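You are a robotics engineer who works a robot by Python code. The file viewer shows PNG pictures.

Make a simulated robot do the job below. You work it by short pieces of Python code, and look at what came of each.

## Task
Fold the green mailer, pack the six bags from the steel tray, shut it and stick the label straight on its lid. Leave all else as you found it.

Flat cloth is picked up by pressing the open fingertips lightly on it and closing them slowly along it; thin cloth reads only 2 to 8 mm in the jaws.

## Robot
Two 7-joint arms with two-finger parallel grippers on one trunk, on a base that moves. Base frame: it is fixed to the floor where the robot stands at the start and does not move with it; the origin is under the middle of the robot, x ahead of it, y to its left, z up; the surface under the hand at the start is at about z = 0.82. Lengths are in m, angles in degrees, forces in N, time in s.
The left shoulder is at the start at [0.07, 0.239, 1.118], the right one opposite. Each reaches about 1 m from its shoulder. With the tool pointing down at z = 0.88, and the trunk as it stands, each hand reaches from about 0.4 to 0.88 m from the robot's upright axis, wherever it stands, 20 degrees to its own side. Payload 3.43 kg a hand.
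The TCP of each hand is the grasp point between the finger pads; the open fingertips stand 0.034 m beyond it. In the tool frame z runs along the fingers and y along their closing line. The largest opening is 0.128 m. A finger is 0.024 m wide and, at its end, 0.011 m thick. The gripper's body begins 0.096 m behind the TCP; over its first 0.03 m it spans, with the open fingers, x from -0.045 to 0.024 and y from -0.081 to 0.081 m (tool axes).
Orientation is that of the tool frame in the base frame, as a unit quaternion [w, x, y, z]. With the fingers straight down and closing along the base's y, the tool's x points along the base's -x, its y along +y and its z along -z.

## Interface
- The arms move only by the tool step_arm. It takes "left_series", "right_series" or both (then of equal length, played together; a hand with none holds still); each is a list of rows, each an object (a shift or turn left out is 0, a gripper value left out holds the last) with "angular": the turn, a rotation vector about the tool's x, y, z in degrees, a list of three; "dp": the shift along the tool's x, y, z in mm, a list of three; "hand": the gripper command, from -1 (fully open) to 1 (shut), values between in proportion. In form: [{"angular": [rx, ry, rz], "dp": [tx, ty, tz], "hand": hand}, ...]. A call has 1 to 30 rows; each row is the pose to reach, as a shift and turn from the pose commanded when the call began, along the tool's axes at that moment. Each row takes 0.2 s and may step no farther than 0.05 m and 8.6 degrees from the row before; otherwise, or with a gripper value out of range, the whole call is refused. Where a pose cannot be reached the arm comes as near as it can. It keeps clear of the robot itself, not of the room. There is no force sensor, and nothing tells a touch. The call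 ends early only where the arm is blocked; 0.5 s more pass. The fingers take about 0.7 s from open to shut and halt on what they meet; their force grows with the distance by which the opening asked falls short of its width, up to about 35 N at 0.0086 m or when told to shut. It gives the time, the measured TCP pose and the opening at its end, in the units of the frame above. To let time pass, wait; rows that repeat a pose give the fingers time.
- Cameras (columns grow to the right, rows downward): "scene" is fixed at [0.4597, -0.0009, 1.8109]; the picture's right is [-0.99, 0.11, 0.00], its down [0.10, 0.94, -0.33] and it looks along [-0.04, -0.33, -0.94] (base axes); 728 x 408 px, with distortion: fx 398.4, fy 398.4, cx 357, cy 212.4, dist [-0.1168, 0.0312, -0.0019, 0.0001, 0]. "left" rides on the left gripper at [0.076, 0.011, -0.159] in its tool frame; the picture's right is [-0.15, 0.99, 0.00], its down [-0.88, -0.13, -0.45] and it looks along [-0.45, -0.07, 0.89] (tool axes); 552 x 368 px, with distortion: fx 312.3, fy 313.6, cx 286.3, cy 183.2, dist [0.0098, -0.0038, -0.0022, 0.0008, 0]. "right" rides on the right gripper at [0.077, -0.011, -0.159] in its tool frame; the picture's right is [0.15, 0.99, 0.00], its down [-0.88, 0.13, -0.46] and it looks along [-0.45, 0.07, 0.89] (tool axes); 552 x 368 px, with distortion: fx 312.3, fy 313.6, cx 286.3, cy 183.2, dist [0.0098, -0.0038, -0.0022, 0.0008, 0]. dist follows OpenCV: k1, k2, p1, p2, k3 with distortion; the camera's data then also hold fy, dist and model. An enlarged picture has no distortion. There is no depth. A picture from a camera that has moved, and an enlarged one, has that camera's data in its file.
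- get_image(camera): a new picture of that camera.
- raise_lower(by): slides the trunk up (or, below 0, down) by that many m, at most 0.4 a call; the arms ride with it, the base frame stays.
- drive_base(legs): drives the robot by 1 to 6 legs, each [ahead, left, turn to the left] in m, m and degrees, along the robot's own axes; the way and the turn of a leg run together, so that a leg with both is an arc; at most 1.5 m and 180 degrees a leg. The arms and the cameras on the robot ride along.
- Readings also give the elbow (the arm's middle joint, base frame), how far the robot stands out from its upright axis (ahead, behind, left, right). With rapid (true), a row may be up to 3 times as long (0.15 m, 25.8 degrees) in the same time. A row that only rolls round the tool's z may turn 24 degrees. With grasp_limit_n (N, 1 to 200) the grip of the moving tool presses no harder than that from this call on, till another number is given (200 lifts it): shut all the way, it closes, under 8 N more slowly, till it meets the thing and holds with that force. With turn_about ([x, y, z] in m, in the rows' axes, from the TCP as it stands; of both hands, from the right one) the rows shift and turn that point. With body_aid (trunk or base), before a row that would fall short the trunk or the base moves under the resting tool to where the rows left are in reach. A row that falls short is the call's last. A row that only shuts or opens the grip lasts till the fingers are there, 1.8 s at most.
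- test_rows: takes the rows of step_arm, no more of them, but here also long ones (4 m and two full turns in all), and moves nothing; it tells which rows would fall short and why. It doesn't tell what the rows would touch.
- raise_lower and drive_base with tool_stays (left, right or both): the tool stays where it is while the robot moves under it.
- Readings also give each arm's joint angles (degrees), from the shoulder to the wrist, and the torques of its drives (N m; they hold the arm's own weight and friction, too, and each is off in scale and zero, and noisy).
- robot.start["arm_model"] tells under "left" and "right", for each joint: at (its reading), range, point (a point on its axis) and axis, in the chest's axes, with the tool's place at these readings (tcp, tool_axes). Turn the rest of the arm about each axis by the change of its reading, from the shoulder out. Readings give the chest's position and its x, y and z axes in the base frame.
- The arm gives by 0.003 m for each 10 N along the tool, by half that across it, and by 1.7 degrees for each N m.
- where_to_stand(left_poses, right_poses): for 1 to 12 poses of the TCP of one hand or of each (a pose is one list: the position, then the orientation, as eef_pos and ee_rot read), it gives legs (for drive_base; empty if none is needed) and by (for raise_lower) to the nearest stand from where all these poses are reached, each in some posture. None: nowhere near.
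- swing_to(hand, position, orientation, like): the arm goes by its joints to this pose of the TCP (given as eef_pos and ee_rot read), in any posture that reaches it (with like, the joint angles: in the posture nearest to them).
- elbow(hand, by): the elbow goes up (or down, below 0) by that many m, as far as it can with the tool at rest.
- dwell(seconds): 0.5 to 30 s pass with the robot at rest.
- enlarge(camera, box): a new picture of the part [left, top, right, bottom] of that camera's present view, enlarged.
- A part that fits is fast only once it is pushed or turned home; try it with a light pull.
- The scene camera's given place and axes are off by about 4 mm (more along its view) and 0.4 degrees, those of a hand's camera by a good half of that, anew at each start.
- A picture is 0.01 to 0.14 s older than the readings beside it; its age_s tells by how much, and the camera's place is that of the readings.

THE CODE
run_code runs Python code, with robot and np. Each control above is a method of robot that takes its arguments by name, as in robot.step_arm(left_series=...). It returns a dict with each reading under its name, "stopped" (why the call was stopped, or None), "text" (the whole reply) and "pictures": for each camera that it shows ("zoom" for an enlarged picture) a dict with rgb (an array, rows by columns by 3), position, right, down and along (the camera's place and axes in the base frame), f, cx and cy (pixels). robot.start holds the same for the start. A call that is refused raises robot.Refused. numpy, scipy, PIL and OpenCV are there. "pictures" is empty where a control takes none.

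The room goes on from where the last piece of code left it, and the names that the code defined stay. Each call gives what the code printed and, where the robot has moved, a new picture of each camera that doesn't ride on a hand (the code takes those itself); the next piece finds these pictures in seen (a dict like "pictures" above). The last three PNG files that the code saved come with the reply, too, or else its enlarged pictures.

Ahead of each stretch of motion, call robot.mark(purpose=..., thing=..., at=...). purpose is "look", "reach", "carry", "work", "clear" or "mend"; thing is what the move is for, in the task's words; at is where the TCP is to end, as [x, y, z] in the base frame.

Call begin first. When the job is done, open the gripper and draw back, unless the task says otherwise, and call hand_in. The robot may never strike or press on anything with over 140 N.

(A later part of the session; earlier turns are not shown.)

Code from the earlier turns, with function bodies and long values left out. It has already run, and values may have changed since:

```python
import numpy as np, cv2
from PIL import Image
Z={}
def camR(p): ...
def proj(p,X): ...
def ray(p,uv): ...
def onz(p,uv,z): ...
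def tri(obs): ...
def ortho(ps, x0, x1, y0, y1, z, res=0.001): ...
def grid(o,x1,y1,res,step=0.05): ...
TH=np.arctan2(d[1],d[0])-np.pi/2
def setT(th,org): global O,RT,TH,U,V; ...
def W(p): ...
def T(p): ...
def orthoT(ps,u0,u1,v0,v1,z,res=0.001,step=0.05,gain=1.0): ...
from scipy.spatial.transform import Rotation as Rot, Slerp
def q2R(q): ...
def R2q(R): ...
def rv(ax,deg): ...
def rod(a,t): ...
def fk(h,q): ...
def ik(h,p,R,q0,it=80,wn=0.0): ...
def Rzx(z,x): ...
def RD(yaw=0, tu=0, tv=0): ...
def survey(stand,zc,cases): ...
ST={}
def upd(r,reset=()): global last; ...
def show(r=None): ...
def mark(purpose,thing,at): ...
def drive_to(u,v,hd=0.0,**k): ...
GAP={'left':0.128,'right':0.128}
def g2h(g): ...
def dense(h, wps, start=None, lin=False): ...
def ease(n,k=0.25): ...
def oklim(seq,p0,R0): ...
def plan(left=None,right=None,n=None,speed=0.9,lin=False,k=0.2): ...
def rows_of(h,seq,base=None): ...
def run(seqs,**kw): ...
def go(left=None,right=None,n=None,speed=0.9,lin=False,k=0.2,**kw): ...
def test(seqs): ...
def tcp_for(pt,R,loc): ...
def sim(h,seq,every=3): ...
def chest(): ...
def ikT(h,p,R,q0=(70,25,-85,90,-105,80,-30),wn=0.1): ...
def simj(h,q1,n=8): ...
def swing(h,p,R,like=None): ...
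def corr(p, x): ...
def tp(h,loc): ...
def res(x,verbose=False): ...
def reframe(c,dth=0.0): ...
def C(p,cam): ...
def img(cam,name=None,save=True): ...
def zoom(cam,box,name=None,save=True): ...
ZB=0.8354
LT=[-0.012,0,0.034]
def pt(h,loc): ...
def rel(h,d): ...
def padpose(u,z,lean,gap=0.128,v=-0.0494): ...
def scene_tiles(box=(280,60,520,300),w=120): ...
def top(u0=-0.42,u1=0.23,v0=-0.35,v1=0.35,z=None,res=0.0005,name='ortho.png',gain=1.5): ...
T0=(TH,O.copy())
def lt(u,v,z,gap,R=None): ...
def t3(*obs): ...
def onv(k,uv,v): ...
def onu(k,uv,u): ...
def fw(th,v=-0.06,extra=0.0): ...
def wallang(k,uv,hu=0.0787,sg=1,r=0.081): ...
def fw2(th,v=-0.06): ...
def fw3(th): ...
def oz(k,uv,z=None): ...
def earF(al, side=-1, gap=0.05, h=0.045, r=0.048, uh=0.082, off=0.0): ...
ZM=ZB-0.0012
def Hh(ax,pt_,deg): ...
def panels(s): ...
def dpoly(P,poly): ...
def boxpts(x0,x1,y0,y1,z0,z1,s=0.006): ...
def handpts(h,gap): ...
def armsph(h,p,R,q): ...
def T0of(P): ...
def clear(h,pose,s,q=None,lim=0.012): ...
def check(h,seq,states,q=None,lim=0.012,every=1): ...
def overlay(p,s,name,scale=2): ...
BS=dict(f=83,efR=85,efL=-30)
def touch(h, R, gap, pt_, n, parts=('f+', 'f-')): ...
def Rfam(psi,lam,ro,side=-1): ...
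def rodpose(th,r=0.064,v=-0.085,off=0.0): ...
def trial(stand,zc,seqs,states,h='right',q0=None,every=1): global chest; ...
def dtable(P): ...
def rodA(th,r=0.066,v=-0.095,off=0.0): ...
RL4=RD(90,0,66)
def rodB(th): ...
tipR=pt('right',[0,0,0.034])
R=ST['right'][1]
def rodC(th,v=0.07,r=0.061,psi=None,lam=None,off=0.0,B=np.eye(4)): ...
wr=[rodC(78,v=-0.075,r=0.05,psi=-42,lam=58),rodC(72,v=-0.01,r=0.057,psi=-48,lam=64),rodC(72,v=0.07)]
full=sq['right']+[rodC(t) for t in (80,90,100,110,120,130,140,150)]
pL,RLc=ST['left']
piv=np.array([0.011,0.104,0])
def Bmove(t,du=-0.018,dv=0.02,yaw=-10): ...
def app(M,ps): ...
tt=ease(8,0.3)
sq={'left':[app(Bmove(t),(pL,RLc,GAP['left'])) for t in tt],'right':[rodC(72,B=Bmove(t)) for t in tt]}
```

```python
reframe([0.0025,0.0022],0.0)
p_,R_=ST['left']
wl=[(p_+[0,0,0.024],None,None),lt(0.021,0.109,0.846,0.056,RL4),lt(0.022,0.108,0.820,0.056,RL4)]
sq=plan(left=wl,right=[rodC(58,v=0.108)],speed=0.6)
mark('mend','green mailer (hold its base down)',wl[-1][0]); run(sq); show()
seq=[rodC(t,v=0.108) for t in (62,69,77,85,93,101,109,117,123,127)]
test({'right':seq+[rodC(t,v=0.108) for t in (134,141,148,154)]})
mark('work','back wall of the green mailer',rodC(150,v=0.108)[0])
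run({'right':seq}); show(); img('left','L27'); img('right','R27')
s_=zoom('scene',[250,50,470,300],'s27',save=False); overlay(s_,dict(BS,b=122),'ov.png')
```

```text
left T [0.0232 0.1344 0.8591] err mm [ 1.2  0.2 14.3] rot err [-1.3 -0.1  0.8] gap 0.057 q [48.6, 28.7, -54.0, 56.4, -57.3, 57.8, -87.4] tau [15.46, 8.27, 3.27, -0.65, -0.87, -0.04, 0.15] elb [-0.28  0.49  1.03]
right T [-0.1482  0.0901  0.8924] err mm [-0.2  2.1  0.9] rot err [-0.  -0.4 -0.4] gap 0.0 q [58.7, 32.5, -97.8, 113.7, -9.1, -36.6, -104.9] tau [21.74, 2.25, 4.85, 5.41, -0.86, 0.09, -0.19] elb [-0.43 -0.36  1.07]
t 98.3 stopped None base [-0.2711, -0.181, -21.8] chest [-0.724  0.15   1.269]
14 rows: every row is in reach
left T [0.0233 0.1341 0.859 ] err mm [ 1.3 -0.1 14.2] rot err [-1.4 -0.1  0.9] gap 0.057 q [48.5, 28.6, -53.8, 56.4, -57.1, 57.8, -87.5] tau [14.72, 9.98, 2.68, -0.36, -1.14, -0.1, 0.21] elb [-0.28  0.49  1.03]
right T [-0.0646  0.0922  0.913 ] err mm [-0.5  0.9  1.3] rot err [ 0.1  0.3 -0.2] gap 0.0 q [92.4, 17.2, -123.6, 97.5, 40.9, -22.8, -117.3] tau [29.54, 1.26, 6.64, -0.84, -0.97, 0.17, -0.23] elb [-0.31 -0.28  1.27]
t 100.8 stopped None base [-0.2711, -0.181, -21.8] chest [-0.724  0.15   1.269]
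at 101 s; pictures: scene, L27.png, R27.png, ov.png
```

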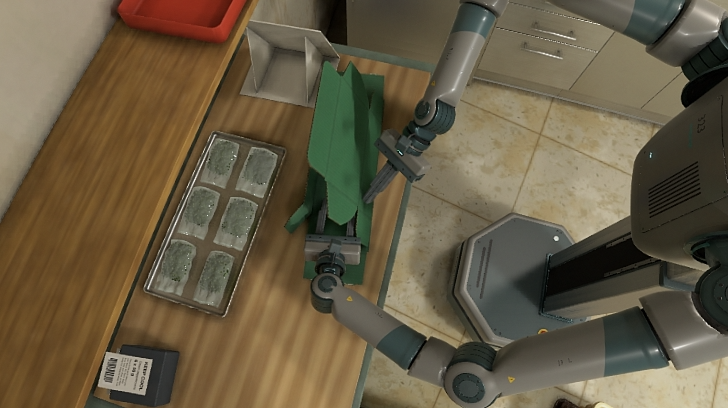

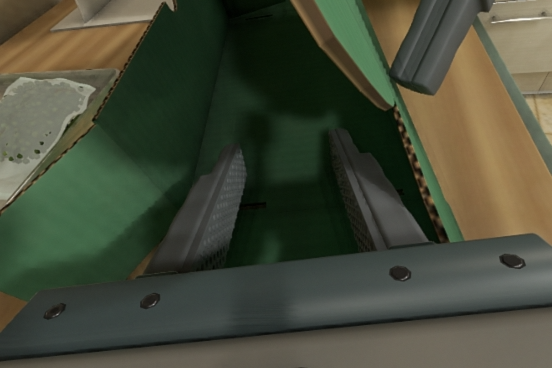

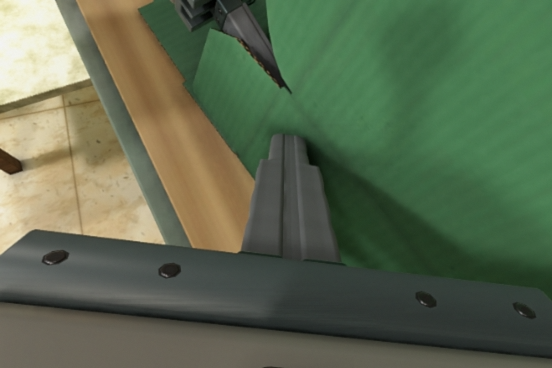

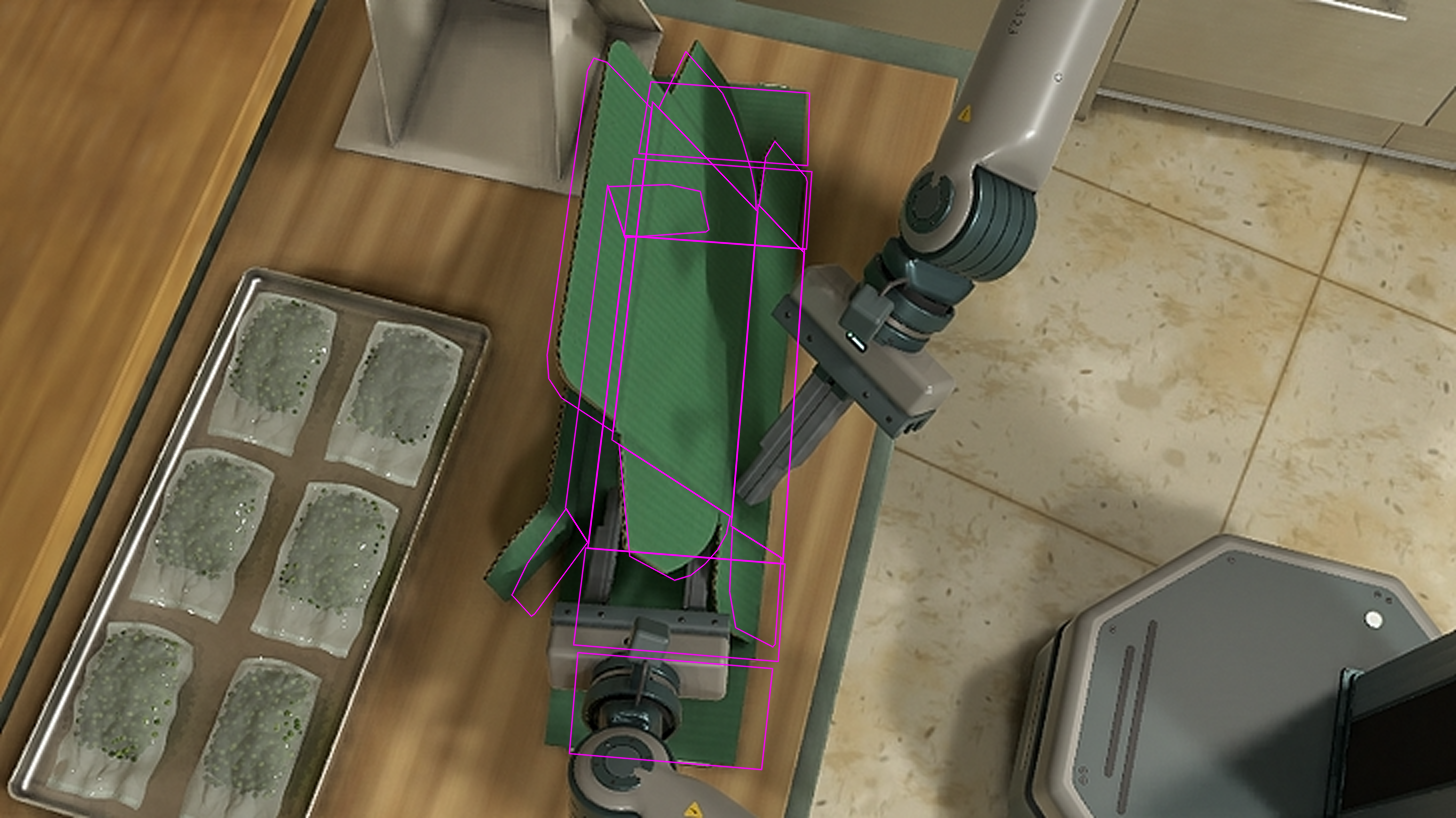

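```python
reframe([0.008,-0.003],-2.0)
pL,RLc=ST['left']; g0=GAP['left']
yfar=-1 if RLc[0,1]<0 else 1
far=pL+RLc@np.array([-0.012,yfar*g0/2,0.034]); print('far',far,yfar)
best=max((RLc@rv([0,0,1],a) for a in (4,-4)),key=lambda R:(R@np.array([0,-yfar*0.05,0]))[2])
sl=[(tcp_for(far+[0,0,-0.007],best,[-0.012,yfar*g/2,0.034]),best,g) for g in (g0,g0,0.047,0.038,0.029,0.02,0.012,0.012)]
run({'left':sl}); show()
seq=[rodC(t,v=0.108,r=0.06) for t in (122,128,134,140,145,149,151)]
run({'right':seq}); show(); img('left','L28')
s_=zoom('scene',[250,50,470,300],'s28',save=False); overlay(s_,dict(BS,b=143),'ov.png')
```

```text
far [0.0381 0.1124 0.82  ] -1
left T [0.034  0.1376 0.8587] err mm [ 2.  -0.6 20.6] rot err [-1.9 -0.5  1.1] gap 0.0122 q [51.2, 25.4, -53.4, 47.6, -55.7, 61.1, -87.9] tau [11.3, 9.2, -0.04, -4.99, -2.49, -0.66, 0.28] elb [-0.29  0.46  1.04]
right T [-0.0762  0.0918  0.9127] err mm [-0.9  0.1  1. ] rot err [ 0.   0.1 -0.1] gap 0.0 q [92.3, 17.3, -123.5, 97.5, 40.7, -22.8, -117.3] tau [29.76, 0.49, 5.66, -1.21, -0.75, 0.14, -0.26] elb [-0.31 -0.28  1.27]
t 102.7 stopped None base [-0.2711, -0.1809, -21.8] chest [-0.739  0.126  1.269]
left T [0.0342 0.1379 0.8586] err mm [ 2.2 -0.3 20.5] rot err [-2.  -0.8  0.8] gap 0.0124 q [51.3, 25.2, -53.4, 47.1, -55.7, 61.5, -88.3] tau [10.93, 9.92, -0.89, -3.82, -2.33, 0.0, 0.42] elb [-0.29  0.46  1.04]
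right T [-0.0462  0.0961  0.9017] err mm [-3.2  3.4  3.9] rot err [0.1 0.2 0. ] gap 0.0 q [104.4, 1.0, -146.4, 86.0, 74.4, -3.2, -131.7] tau [30.08, 4.05, 0.61, -7.4, -0.54, -0.61, -0.35] elb [-0.29 -0.17  1.35]
t 104.9 stopped None base [-0.2712, -0.1809, -21.8] chest [-0.737  0.128  1.268]
at 105 s; pictures: scene, L28.png, ov.png
```

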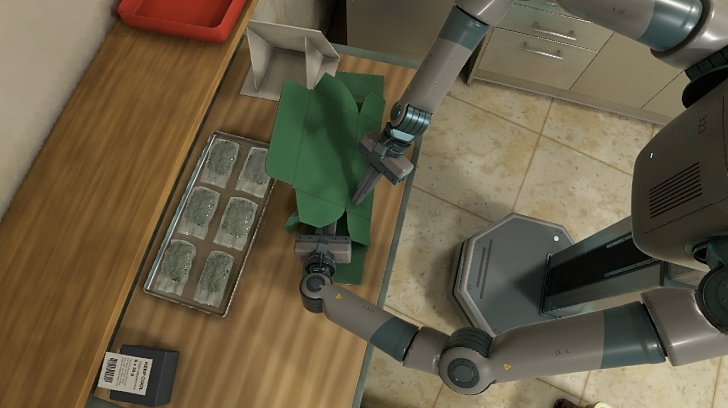

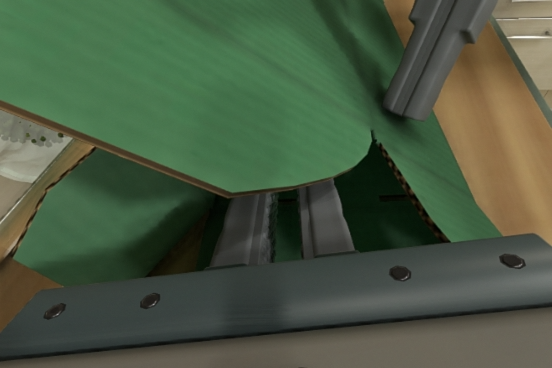

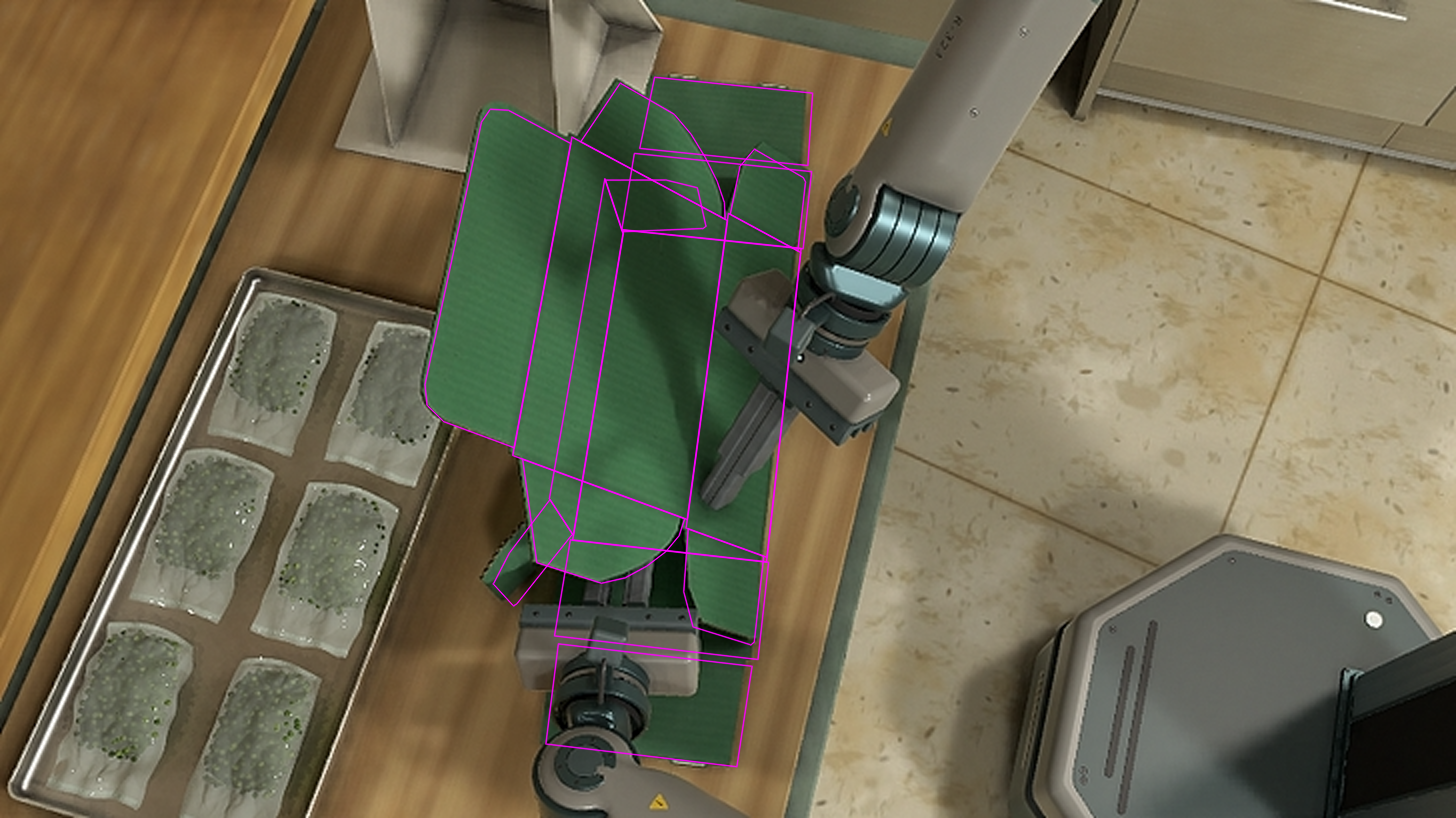

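```python
print('box in T0',T0of(np.array([[0,0,ZB]])),np.degrees(TH-T0[0]))
seq=[rodC(t,v=0.108,r=0.06) for t in (147,140,132,123,113,103,93,83,73,64,57)]
ST_keep=ST['right']; ST['right']=seq[-1][:2]
ex=plan(right=[rodC(55,v=-0.02,r=0.058,off=0.008,psi=-44,lam=70),rodC(55,v=-0.16,r=0.058,off=0.012,psi=-30,lam=68),([-0.13,-0.27,0.905],Rfam(-15,55,0),0.0)],speed=0.8)['right']; ST['right']=ST_keep
test({'right':seq+ex}); check('right',ex,dict(BS,b=62),q=ikT('right',*seq[-1][:2],q0=[60,33,-98,113,-9,-36,-105],wn=0)[0],lim=0.01,every=2);
```

```text
box in T0 [[ 0.0425 -0.0131  0.8354]] 8.460000000000003
23 rows: every row is in reach
r 0 [-0.149  0.071  0.888] [  58   34  -97  112  -10  -34 -104] f+/b:9
r 2 [-0.153  0.003  0.882] [  56   43  -94  110  -15  -20 -102] 
r 4 [-0.154 -0.071  0.879] [  53   50  -89  104  -19   -2 -101] 
r 6 [-0.152 -0.147  0.878] [  54   55  -87   95  -20   19 -102] 
r 8 [-0.149 -0.211  0.881] [  60   56  -90   84  -23   37 -101] 
r 10 [-0.134 -0.26   0.899] [ 70  54 -95  72 -29  53 -98] 
r 11 [-0.13  -0.27   0.905] [ 72  52 -96  69 -31  57 -97]
at 105 s; pictures: scene
```

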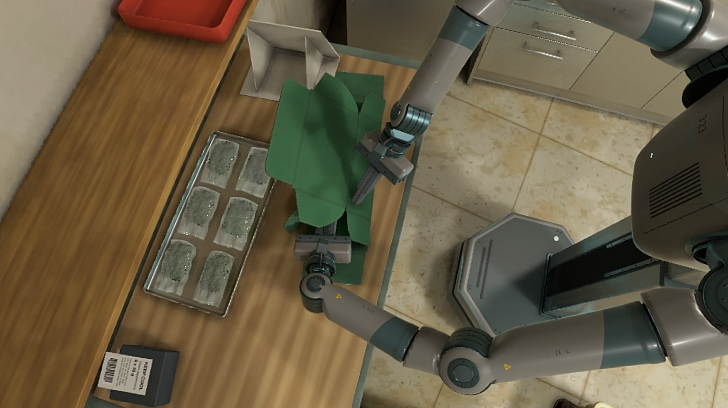

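```python
mark('clear','back wall of the green mailer',ex[-1][0])
run({'right':seq}); show()
s_=zoom('scene',[250,50,500,300],'s29',save=False); overlay(s_,dict(BS,b=63),'ov.png')
```

```text
left T [0.0336 0.1379 0.8596] err mm [ 1.6 -0.4 21.5] rot err [-1.9 -0.8  0.7] gap 0.0123 q [51.3, 25.1, -53.3, 46.9, -55.6, 61.6, -88.6] tau [10.86, 8.58, -0.68, -3.16, -2.35, -0.3, 0.5] elb [-0.29  0.46  1.04]
right T [-0.1483  0.0892  0.8908] err mm [0.1 1.2 1. ] rot err [ 0.2 -0.1 -0. ] gap 0.0 q [57.3, 31.4, -95.7, 111.8, -7.9, -37.3, -106.2] tau [22.42, 3.17, 4.44, 5.86, -0.85, 0.06, -0.24] elb [-0.42 -0.36  1.06]
t 108.0 stopped None base [-0.2711, -0.181, -21.8] chest [-0.737  0.127  1.269]
at 108 s; pictures: scene, ov.png
```

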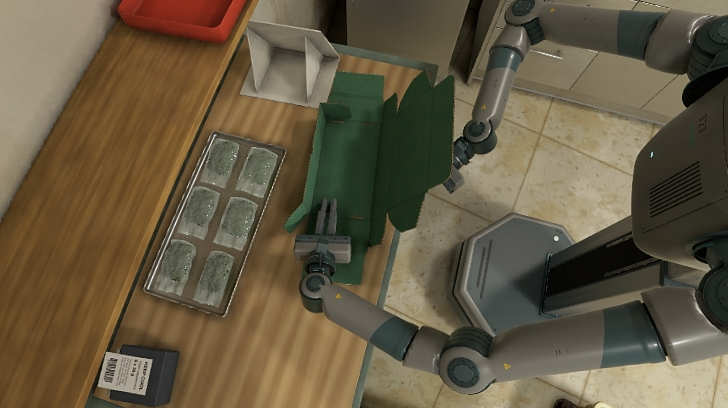

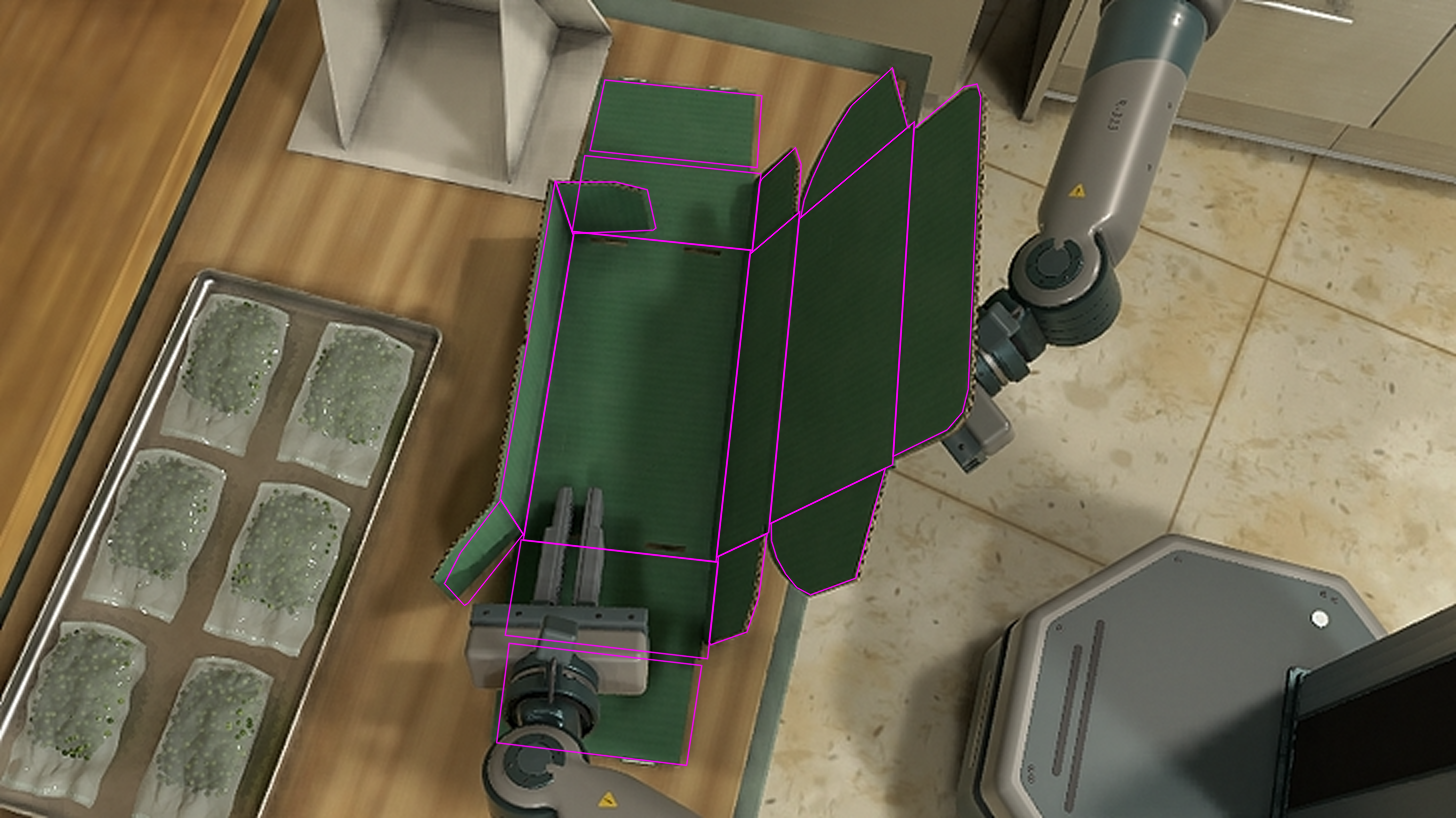

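```python
reframe([0.003,0.0005],0.0); BS['b']=63; BS['efL']=-35
def lidgrip(b=63,back=0.0,gap=0.0,B=np.eye(4),dz=0.0):
    R=RD(90,0,60); p=np.array([-0.0787,0.055,ZM+0.195])-R[:,2]*(0.034+back)
    M=B@Hh([0,1,0],[-0.0787,0,ZM],b-90); return (M[:3,:3]@p+M[:3,3]+[0,0,dz],M[:3,:3]@R,gap)
p_,R_=ST['left']
wl=[(p_+[-0.003,0.008,0.035],None,None),([0.0,0.23,0.95],RD(90,-6,62),0.03),([-0.10,0.25,1.07],lidgrip(72)[1],0.05),lidgrip(63,0.115,0.05),lidgrip(63,0.05,0.05),lidgrip(63,0,0.05)]
wr=[rodC(55,v=-0.02,r=0.058,off=0.008,psi=-44,lam=70),rodC(55,v=-0.16,r=0.058,off=0.012,psi=-30,lam=68),([-0.15,-0.27,0.905],Rfam(-15,55,0),0.0)]
sq=plan(left=wl,right=wr,speed=0.8); test(sq); check('left',sq['left'],BS,lim=0.015,every=2);
```

```text
16 rows: every row is in reach
l 0 [0.028 0.14  0.854] [ 52  25 -55  46 -57  63 -88] f+/base:0 f+/oL:7 f+/table:-3 f-/base:0 f-/oL:5 f-/table:-5 body/iL:15 body/table:14
l 2 [0.019 0.177 0.905] [ 52  34 -55  61 -58  59 -80] 
l 4 [-0.002  0.231  0.954] [ 52  44 -55  75 -60  56 -74] 
l 6 [-0.044  0.245  1.025] [ 53  53 -54  91 -63  53 -69] 
l 8 [-0.101  0.25   1.07 ] [ 53  60 -53 106 -67  48 -66] 
l 10 [-0.179  0.215  1.074] [ 51  65 -57 124 -82  36 -52] 
l 12 [-0.195  0.156  1.063] [  52   59  -61  128 -103   35  -36] 
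l 14 [-0.178  0.098  1.03 ] [  51   49  -63  123 -112   36  -31] 
l 15 [-0.175  0.084  1.023] [  51   47  -63  122 -114   37  -30] body/dL:14
at 108 s; pictures: scene
```

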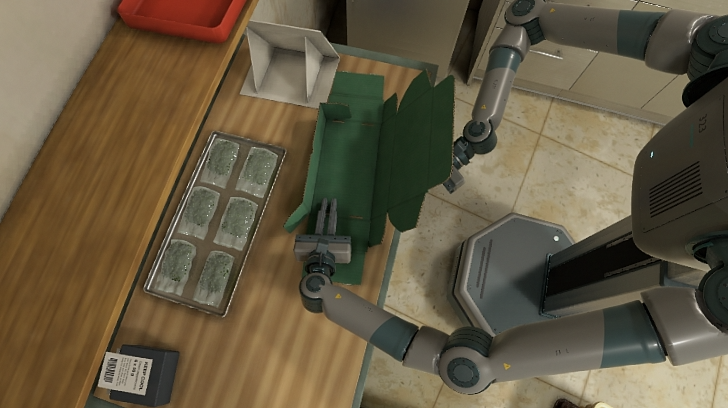

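```python
sq=plan(left=wl,right=wr,n=21)
bad=[(i,clear('left',ps,BS,None,0.012)[1]) for i,ps in enumerate(sq['left'])]; print([b for b in bad if b[1]])
mark('reach','lid of the green mailer',wl[-1][0])
run(sq); show(); img('left','L30',save=False); overlay(Z['L30'],BS,'ov.png')
```

```text
[(0, ['f+/base:0', 'f+/oL:4', 'f+/table:-8', 'f-/base:0', 'f-/oL:2', 'f-/table:-9', 'body/iL:10', 'body/table:9']), (1, ['f+/base:8', 'f+/table:9', 'f-/base:7', 'f-/table:8'])]
left T [-0.1761  0.0844  1.0298] err mm [-1.2 -0.   6.7] rot err [-0.5 -0.1  1. ] gap 0.0499 q [50.0, 47.1, -61.4, 123.7, -116.1, 37.7, -27.8] tau [16.0, 9.6, 8.1, 1.84, 0.09, -1.45, 0.3] elb [-0.35  0.6   1.08]
right T [-0.1506 -0.2682  0.9045] err mm [-0.6  1.8 -0.5] rot err [ 0.4 -0.3 -0.1] gap 0.0 q [72.8, 55.6, -99.0, 75.6, -30.0, 53.6, -97.7] tau [23.51, 6.61, 4.73, 1.59, 0.49, -0.17, -0.19] elb [-0.51 -0.49  1.18]
t 113.5 stopped None base [-0.2711, -0.181, -21.8] chest [-0.738  0.125  1.269]
at 114 s; pictures: scene, ov.png
```

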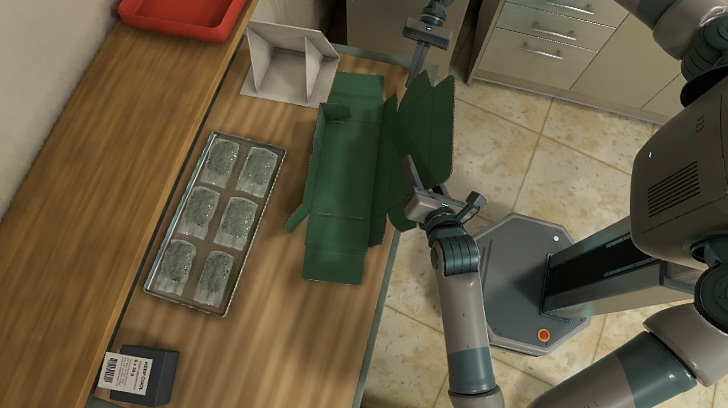

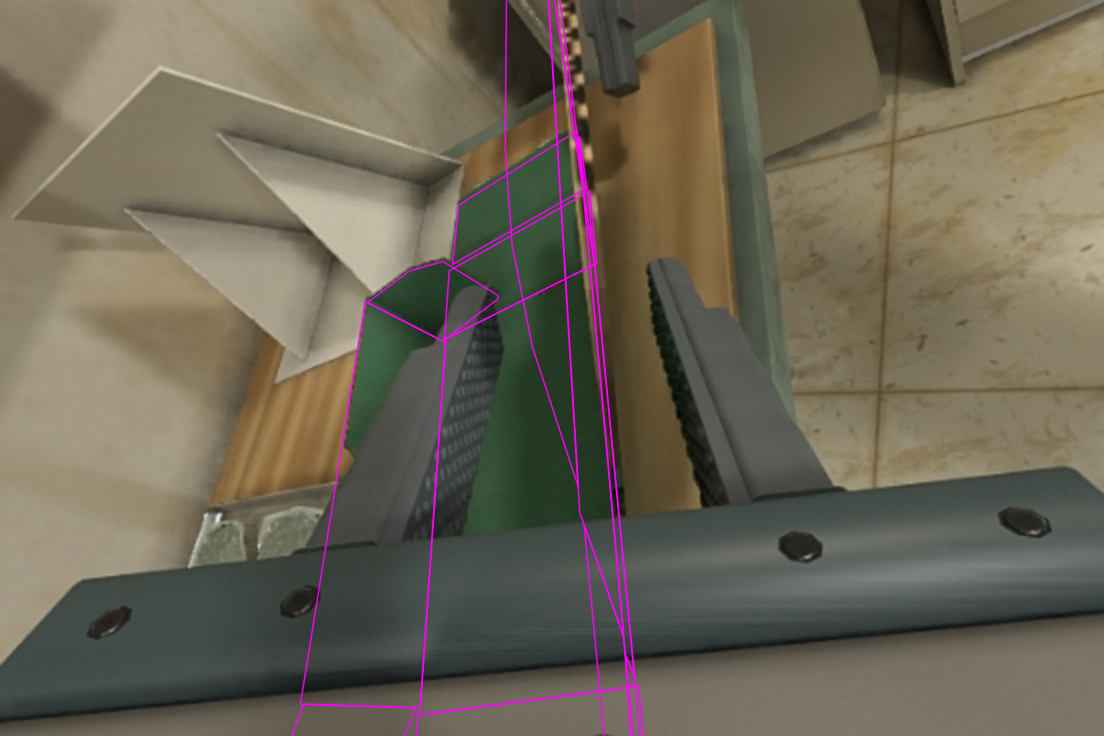

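```python
def sync(h): ST[h]=(ST[h+'_m'][0].copy(),ST[h+'_m'][1].copy())
sync('left')
pL,RLc=ST['left']
run({'left':[(pL,RLc,0.0)]}); print(last['left_finger_gap'])
th0,o0=T0; tgt=T(o0+rv([0,0,1],np.degrees(th0))@np.array([0.005,0.05,0])); dyaw=np.degrees(th0-TH); print(tgt,dyaw)
def Bt(t):
    M=Hh([0,0,1],[0,0,0],dyaw*t); M[:2,3]=tgt[:2]*t; return M
seq=[]
for t in ease(14,0.3):
    b=63+23*np.clip((t-0.15)/0.85,0,1); ps=app(Bt(min(1,t*1.05))@Hh([0,1,0],[-0.0787,0,ZM],b-63),(pL,RLc,0.0)); seq.append((ps[0]+[0,0,0.003*min(1,t*8)],ps[1],0.0))
seq+= [(seq[-1][0]+[0,0,-0.004],seq[-1][1],0.0),(seq[-1][0]+[0,0,-0.0065],seq[-1][1],0.0)]
test({'left':seq})
mark('carry','green mailer',seq[-1][0])
run({'left':seq}); reframe(tgt,dyaw); BS['b']=86; show()
img('left','L31',save=False); overlay(Z['L31'],BS,'ov2.png'); s_=zoom('scene',[250,60,470,310],'s31',save=False); overlay(s_,BS,'ov.png')
```

```text
0.0027
[-0.0308  0.0675  0.    ] -8.460000000000003
16 rows: every row is in reach
left T [-0.0904  0.0854  1.0523] err mm [1.6 0.9 3.5] rot err [ 0.  -0.2 -0.2] gap 0.0027 q [58.9, 48.8, -58.5, 98.7, -63.8, 57.4, -58.8] tau [16.45, 9.15, 9.15, 0.91, 0.61, -0.75, 0.36] elb [-0.37  0.5   1.13]
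right T [-0.0692 -0.3493  0.9047] err mm [-1.   2.1 -0.3] rot err [ 0.4 -0.3 -0.3] gap 0.0 q [72.7, 55.5, -99.0, 75.6, -30.0, 53.6, -97.8] tau [22.84, 5.88, 4.95, 1.01, 0.57, -0.03, -0.26] elb [-0.39 -0.62  1.18]
t 117.7 stopped None base [-0.2711, -0.181, -21.8] chest [-0.708 -0.046  1.27 ]
at 118 s; pictures: scene, ov2.png, ov.png
```

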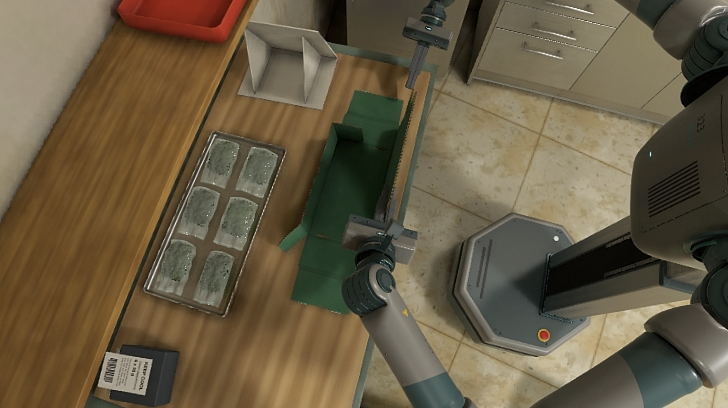

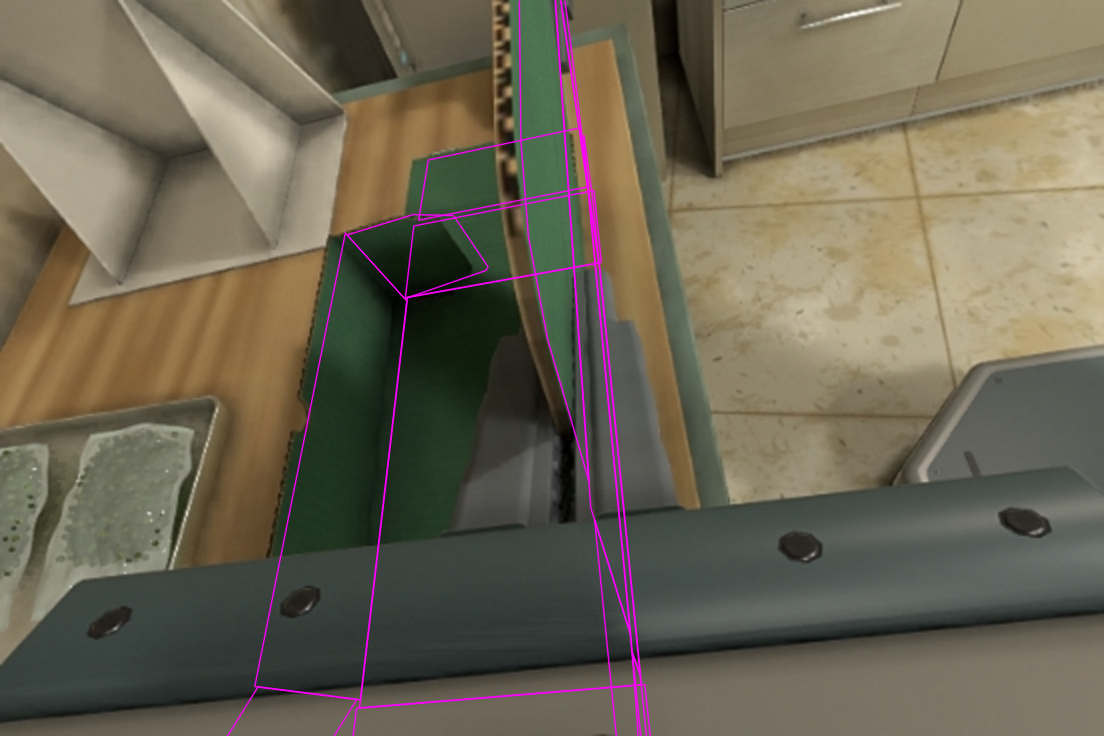

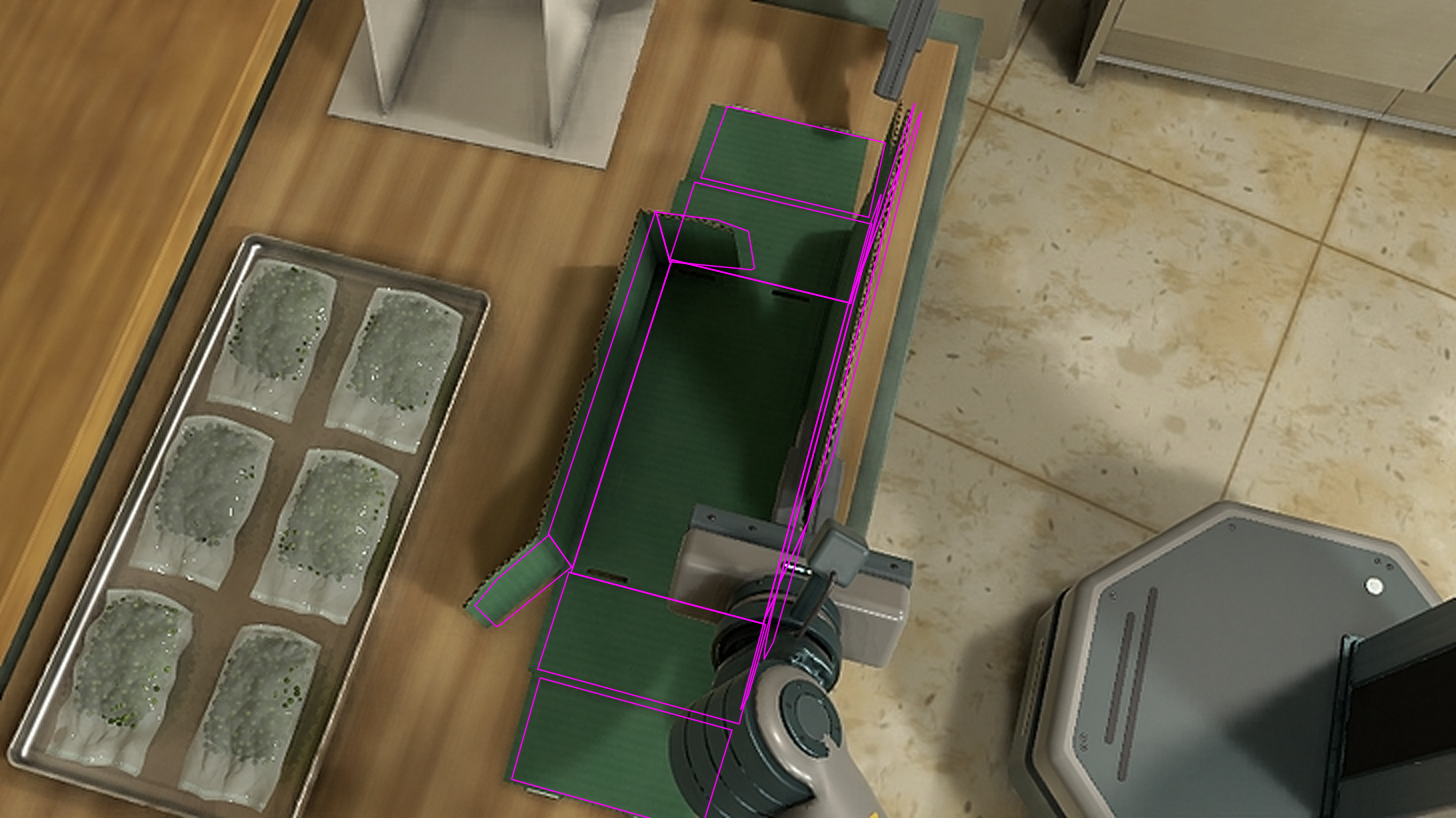

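```python
def fit2d(pairs,apply=True):
    A=np.array([a[:2] for a,b in pairs]); Bq=np.array([b for a,b in pairs],float); ca,cb=A.mean(0),Bq.mean(0)
    Hm=(Bq-cb).T@(A-ca); th=np.arctan2(Hm[0,1]-Hm[1,0],Hm[0,0]+Hm[1,1]); R=rv([0,0,1],np.degrees(th))[:2,:2] if th else np.eye(2); c=ca-R@cb
    print('centre',np.round(c,4),'yaw',round(np.degrees(th),2),'res mm',np.round((A-(Bq@R.T+c))*1000,1).tolist())
    if apply: reframe(c,np.degrees(th))
h2=lambda k,x,y,z=None: oz(k,((x+0.5)/2-0.5,(y+0.5)/2-0.5),z)
fit2d([(h2('s31',868,138),(-0.0735,-0.3115)),(h2('s31',711,104),(0.0735,-0.3115)),(h2('s31',505,780),(0.0735,0.3115)),(h2('s31',791,295),(-0.0417,-0.1388)),(h2('s31',608,576),(0.0417,0.1388))])
show()
BS.update(b=82,lid=4)
def earB(al,side=-1,r=0.052,h=0.045,off=0.0,b=83,psi=None,lam=None):
    # back ear pushed by the shut fingertips; al = ear angle
    a=np.radians(al); d=np.array([np.sin(a),side*np.cos(a),0]); n=np.array([-np.cos(a),side*np.sin(a),0])
    K=[0,45,90,125,165]
    ps=np.interp(al,K,[-14,5,25,42,48]) if psi is None else psi; la=np.interp(al,K,[58,55,48,42,38]) if lam is None else lam
    R=Rfam(-side*ps,la,0,side); M=Hh([0,1,0],[-0.0787,0,ZM],b-90)
    c=np.array([-0.0787,side*0.142,ZM+h])+r*d+n*(0.0014+off); c=M[:3,:3]@c+M[:3,3]
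    return (touch('right' if side<0 else 'left',R,0.0,c,M[:3,:3]@n),R,0.0)
als=[0,12,25,38,52,66,80,94,108,122,135,147,157,163]
e0=earB(0,off=0.012)
sq=plan(right=[(e0[0]+[-0.004,-0.045,0.012],e0[1],0),e0],speed=0.7)['right']
full=sq+[earB(a) for a in als]; test({'right':full})
check('right',full,[BS]*len(sq)+[dict(BS,ebR=a) for a in als],lim=0.01);
```

```text
centre [0.0095 0.0012] yaw 0.99 res mm [[0.7, 0.4], [-0.8, 0.2], [-0.1, -0.4], [0.0, -0.8], [0.2, 0.6]]
left T [-0.0984  0.0858  1.0523] err mm [1.6 0.9 3.5] rot err [ 0.  -0.2 -0.2] gap 0.0027 q [58.9, 48.8, -58.5, 98.7, -63.8, 57.4, -58.8] tau [16.45, 9.15, 9.15, 0.91, 0.61, -0.75, 0.36] elb [-0.37  0.5   1.13]
right T [-0.0847 -0.3491  0.9047] err mm [-0.9  2.1 -0.3] rot err [ 0.4 -0.3 -0.3] gap 0.0 q [72.7, 55.5, -99.0, 75.6, -30.0, 53.6, -97.8] tau [22.84, 5.88, 4.95, 1.01, 0.57, -0.03, -0.26] elb [-0.41 -0.62  1.18]
t 117.7 stopped None base [-0.2711, -0.181, -21.8] chest [-0.718 -0.035  1.27 ]
19 rows: every row is in reach
r 0 [-0.099 -0.331  0.905] [  72   57 -100   81  -30   49  -96] 
r 1 [-0.114 -0.302  0.906] [  72   58 -100   88  -31   41  -93] 
r 2 [-0.12  -0.274  0.906] [  72   58 -101   93  -32   35  -90] 
r 3 [-0.12  -0.244  0.902] [  72   56 -102   95  -33   30  -87] 
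r 4 [-0.117 -0.222  0.894] [  72   53 -103   95  -34   28  -86] 
r 5 [-0.105 -0.222  0.895] [  72   52 -103   92  -33   29  -86] f+/ebR:0
r 6 [-0.092 -0.224  0.897] [  72   49 -101   86  -33   37  -89] f+/ebR:0 f-/ebR:10
r 7 [-0.077 -0.223  0.899] [  73   46 -100   79  -32   46  -92] f+/ebR:1 f-/ebR:9
r 8 [-0.063 -0.22   0.901] [  74   42 -100   71  -32   54  -95] f+/ebR:1 f-/ebR:9
r 9 [-0.048 -0.212  0.903] [  75   37 -100   63  -33   62  -99] f+/ebR:1 f-/ebR:8
r 10 [-0.036 -0.202  0.905] [  76   31 -101   55  -34   70 -102] f+/ebR:1 f-/ebR:7
r 11 [-0.027 -0.188  0.907] [  77   25 -101   46  -35   77 -106] f+/ebR:1 f-/ebR:6
r 12 [-0.02  -0.173  0.908] [  78   19 -102   38  -37   84 -110] f+/ebR:1 f-/ebR:5
r 13 [-0.018 -0.157  0.909] [  78   13 -104   29  -39   90 -116] f+/ebR:2 f-/ebR:4
r 14 [-0.02  -0.141  0.91 ] [  78    7 -105   21  -42   95 -122] f+/efR:9 f+/ebR:2 f-/ebR:3
r 15 [-0.025 -0.128  0.91 ] [  79    7 -106   25  -43   94 -121] f+/ebR:2 f-/ebR:2
r 16 [-0.031 -0.12   0.91 ] [  80    8 -107   29  -44   92 -120] f+/ebR:4 f-/ebR:2
r 17 [-0.037 -0.114  0.909] [  81    8 -107   34  -44   90 -119] f+/ebR:6 f-/ebR:2
r 18 [-0.041 -0.11   0.909] [  81    9 -107   36  -45   89 -118] f+/ebR:7 f-/ebR:2
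at 118 s; pictures: scene
```

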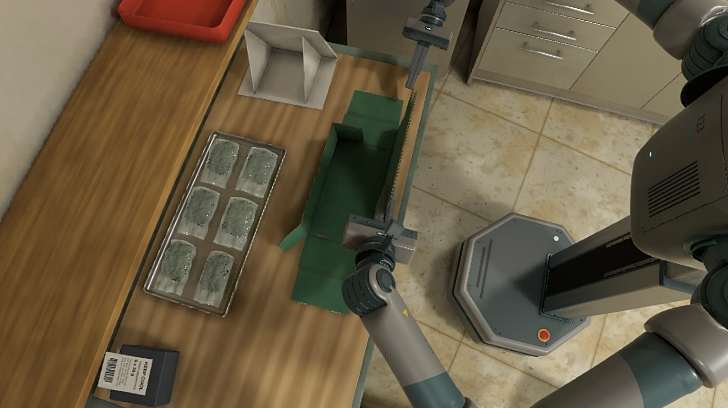

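```python
zoom('scene',[220,15,370,125],'s32'); zoom('left',[0,0,200,170],'l32')
```

```text
at 118 s; pictures: s32.png, l32.png
```

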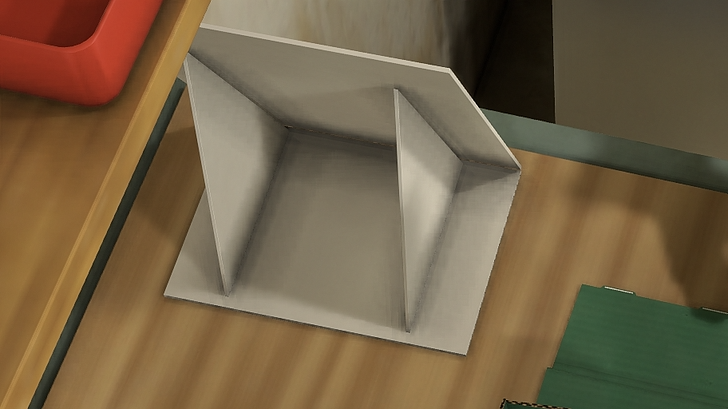

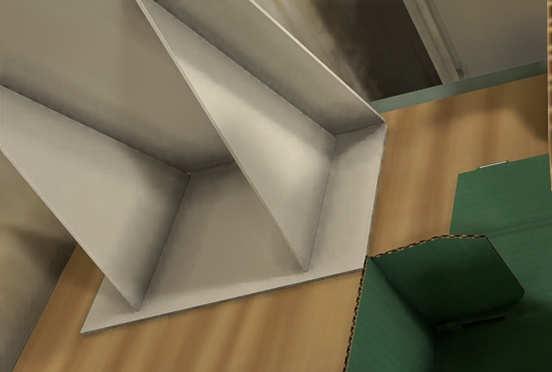

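```python
A=t3(('s26c',460,68),('L30',80,34)); Gt=t3(('s26c',406,89),('L30',109,66.5)); A2=t3(('s26c',191,48),('L30',63,105))
b1=oz('s32',(466,355),0.837); b2=oz('s32',(521,171),0.837); b3=oz('s32',(164,295),0.837); g1=oz('s32',(408,331),0.838); g2=oz('s32',(460,160),0.838); g3=oz('s32',(228,294),0.838)
At=oz('s32',(449,68),A[2]); Gt=oz('s32',(396,89),Gt[2]); G2=oz('s32',(187,51),A2[2]); print(b1,b2,b3,g1,g2,At,Gt,G2)
ex_=b3-b1
STAND=[W(np.array(p)) for p in ([b1,b2,b2+ex_,b3],[b2,At,At+ex_,b2+ex_],[g1,g2,Gt],[g3,g3+(g2-g1),G2])]
_panels=panels
def panels(s):
    o=_panels(s)
    if s.get('stand',True):
        for i,p in enumerate(STAND): o[f'STAND{i}']=T(p)
    return o
def slerpR(keys,Rs,t): return Slerp(keys,Rot.from_matrix(np.array(Rs)))(np.clip(t,keys[0],keys[-1])).as_matrix()
def earB(al,side=-1,r=0.05,h=0.045,off=0.0,b=83):
    a=np.radians(al); d=np.array([np.sin(a),side*np.cos(a),0]); n=np.array([-np.cos(a),side*np.sin(a),0])
    R=slerpR([0,35,90,135,165],[Rfam(14*side,58,0,side),Rfam(0,52,-15*side,side),RD(150*side,8,35*side),RD(175*side,15,20*side),RD(180*side,17,14*side)],al)
    M=Hh([0,1,0],[-0.0787,0,ZM],b-90)
    c=np.array([-0.0787,side*0.142,ZM+h])+r*d+n*(0.0014+off); c=M[:3,:3]@c+M[:3,3]
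    return (touch('right' if side<0 else 'left',R,0.0,c,M[:3,:3]@n),R,0.0)
als=[0,9,19,29,38,46,54,62,70,78,86,95,105,115,125,135,145,154,161,166]
e0=earB(0,off=0.012)
sq=plan(right=[(e0[0]+[-0.004,-0.045,0.012],e0[1],0),e0],speed=0.7)['right']
full=sq+[earB(a) for a in als]; test({'right':full}); print(oklim(full,*ST['right']))
check('right',full,[BS]*len(sq)+[dict(BS,ebR=a) for a in als],lim=0.012,every=2);
```

```text
[ 0.1417 -0.267   1.0955] h mm 260.1 [0.9 0.9]
[ 0.1931 -0.2941  1.0374] h mm 202.0 [1.7 1.7]
[ 0.3516 -0.2919  1.0363] h mm 200.9 [1.2 1.2]
[ 0.1461 -0.2199  0.837 ] [ 0.1508 -0.4091  0.837 ] [ 0.404  -0.2137  0.837 ] [ 0.1981 -0.2296  0.838 ] [ 0.2044 -0.4065  0.838 ] [ 0.1489 -0.2643  1.0955] [ 0.2004 -0.2905  1.0374] [ 0.3536 -0.2871  1.0363]
25 rows: every row is in reach
True
r 0 [-0.099 -0.33   0.905] [  72   57 -100   81  -30   49  -96] 
r 2 [-0.12  -0.272  0.906] [  72   58 -101   93  -32   34  -90] 
r 4 [-0.117 -0.22   0.894] [  72   53 -103   95  -34   27  -86] f+/ebR:12
r 6 [-0.096 -0.221  0.897] [  74   50 -104   89  -33   33  -84] f+/ebR:0 f-/ebR:10
r 8 [-0.075 -0.22   0.901] [  78   45 -107   80  -32   44  -79] f+/ebR:1 f-/ebR:8
r 10 [-0.058 -0.213  0.905] [  83   40 -112   76  -32   47  -66] f+/ebR:1 f-/ebR:5
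r 12 [-0.045 -0.199  0.908] [  88   35 -119   73  -31   48  -50] f+/ebR:1 f-/ebR:1
r 14 [-0.036 -0.187  0.911] [  91   30 -124   69  -29   51  -35] f+/ebR:6 f-/ebR:1 body/dR:7
r 16 [-0.029 -0.169  0.913] [  94   23 -129   65  -27   55  -21] f+/ebR:9 f-/ebR:1 body/dR:7
r 18 [-0.028 -0.146  0.915] [  96   16 -135   62  -26   57   -5] f+/ebR:10 f-/ebR:2
r 20 [-0.03  -0.128  0.915] [  97    9 -140   57  -24   63    9] f+/ebR:9 f-/ebR:2
r 22 [-0.04  -0.113  0.915] [  98    6 -142   57  -24   63   15] f+/ebR:6 f-/ebR:2
r 24 [-0.049 -0.105  0.914] [  99    4 -144   58  -24   63   19] f+/ebR:4 f-/ebR:2
at 118 s; pictures: scene
```

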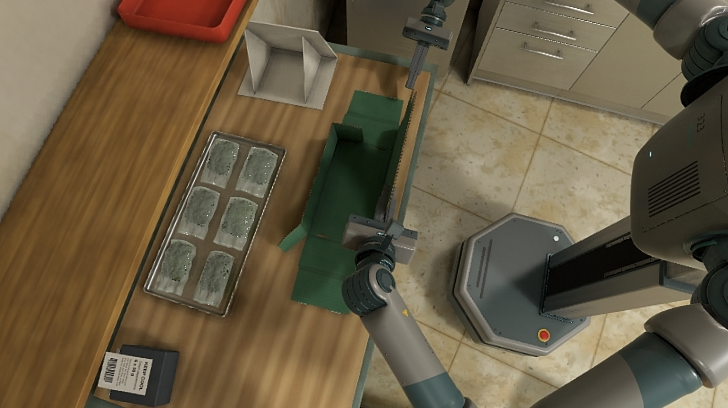

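```python
mark('reach','back right ear of the green mailer',e0[0]); 
run({'right':sq}); mark('work','back right ear of the green mailer',full[-1][0]); run({'right':full[len(sq):]}); show()
img('right','R33',save=False); overlay(Z['R33'],dict(BS,ebR=160),'ov.png'); img('left','L33',save=False); overlay(Z['L33'],dict(BS,ebR=160,stand=False),'ov2.png')
```

```text
left T [-0.0984  0.0872  1.0534] err mm [1.6 2.3 4.6] rot err [ 0.  -0.3 -0.4] gap 0.0027 q [59.7, 49.2, -59.6, 99.0, -63.1, 57.0, -59.0] tau [16.71, 9.32, 6.89, -0.06, 0.09, -0.45, 0.4] elb [-0.37  0.5   1.13]
right T [-0.0491 -0.1035  0.9145] err mm [-0.2  1.2  1. ] rot err [ 0.2 -0.1 -0.1] gap 0.0 q [94.2, 10.5, -125.9, 60.1, -43.6, 68.0, 29.3] tau [31.9, 1.44, 2.7, -2.1, 0.11, 0.16, -0.3] elb [-0.23 -0.34  1.28]
t 124.7 stopped None base [-0.2711, -0.181, -21.8] chest [-0.718 -0.033  1.268]
at 125 s; pictures: scene, ov.png, ov2.png
```

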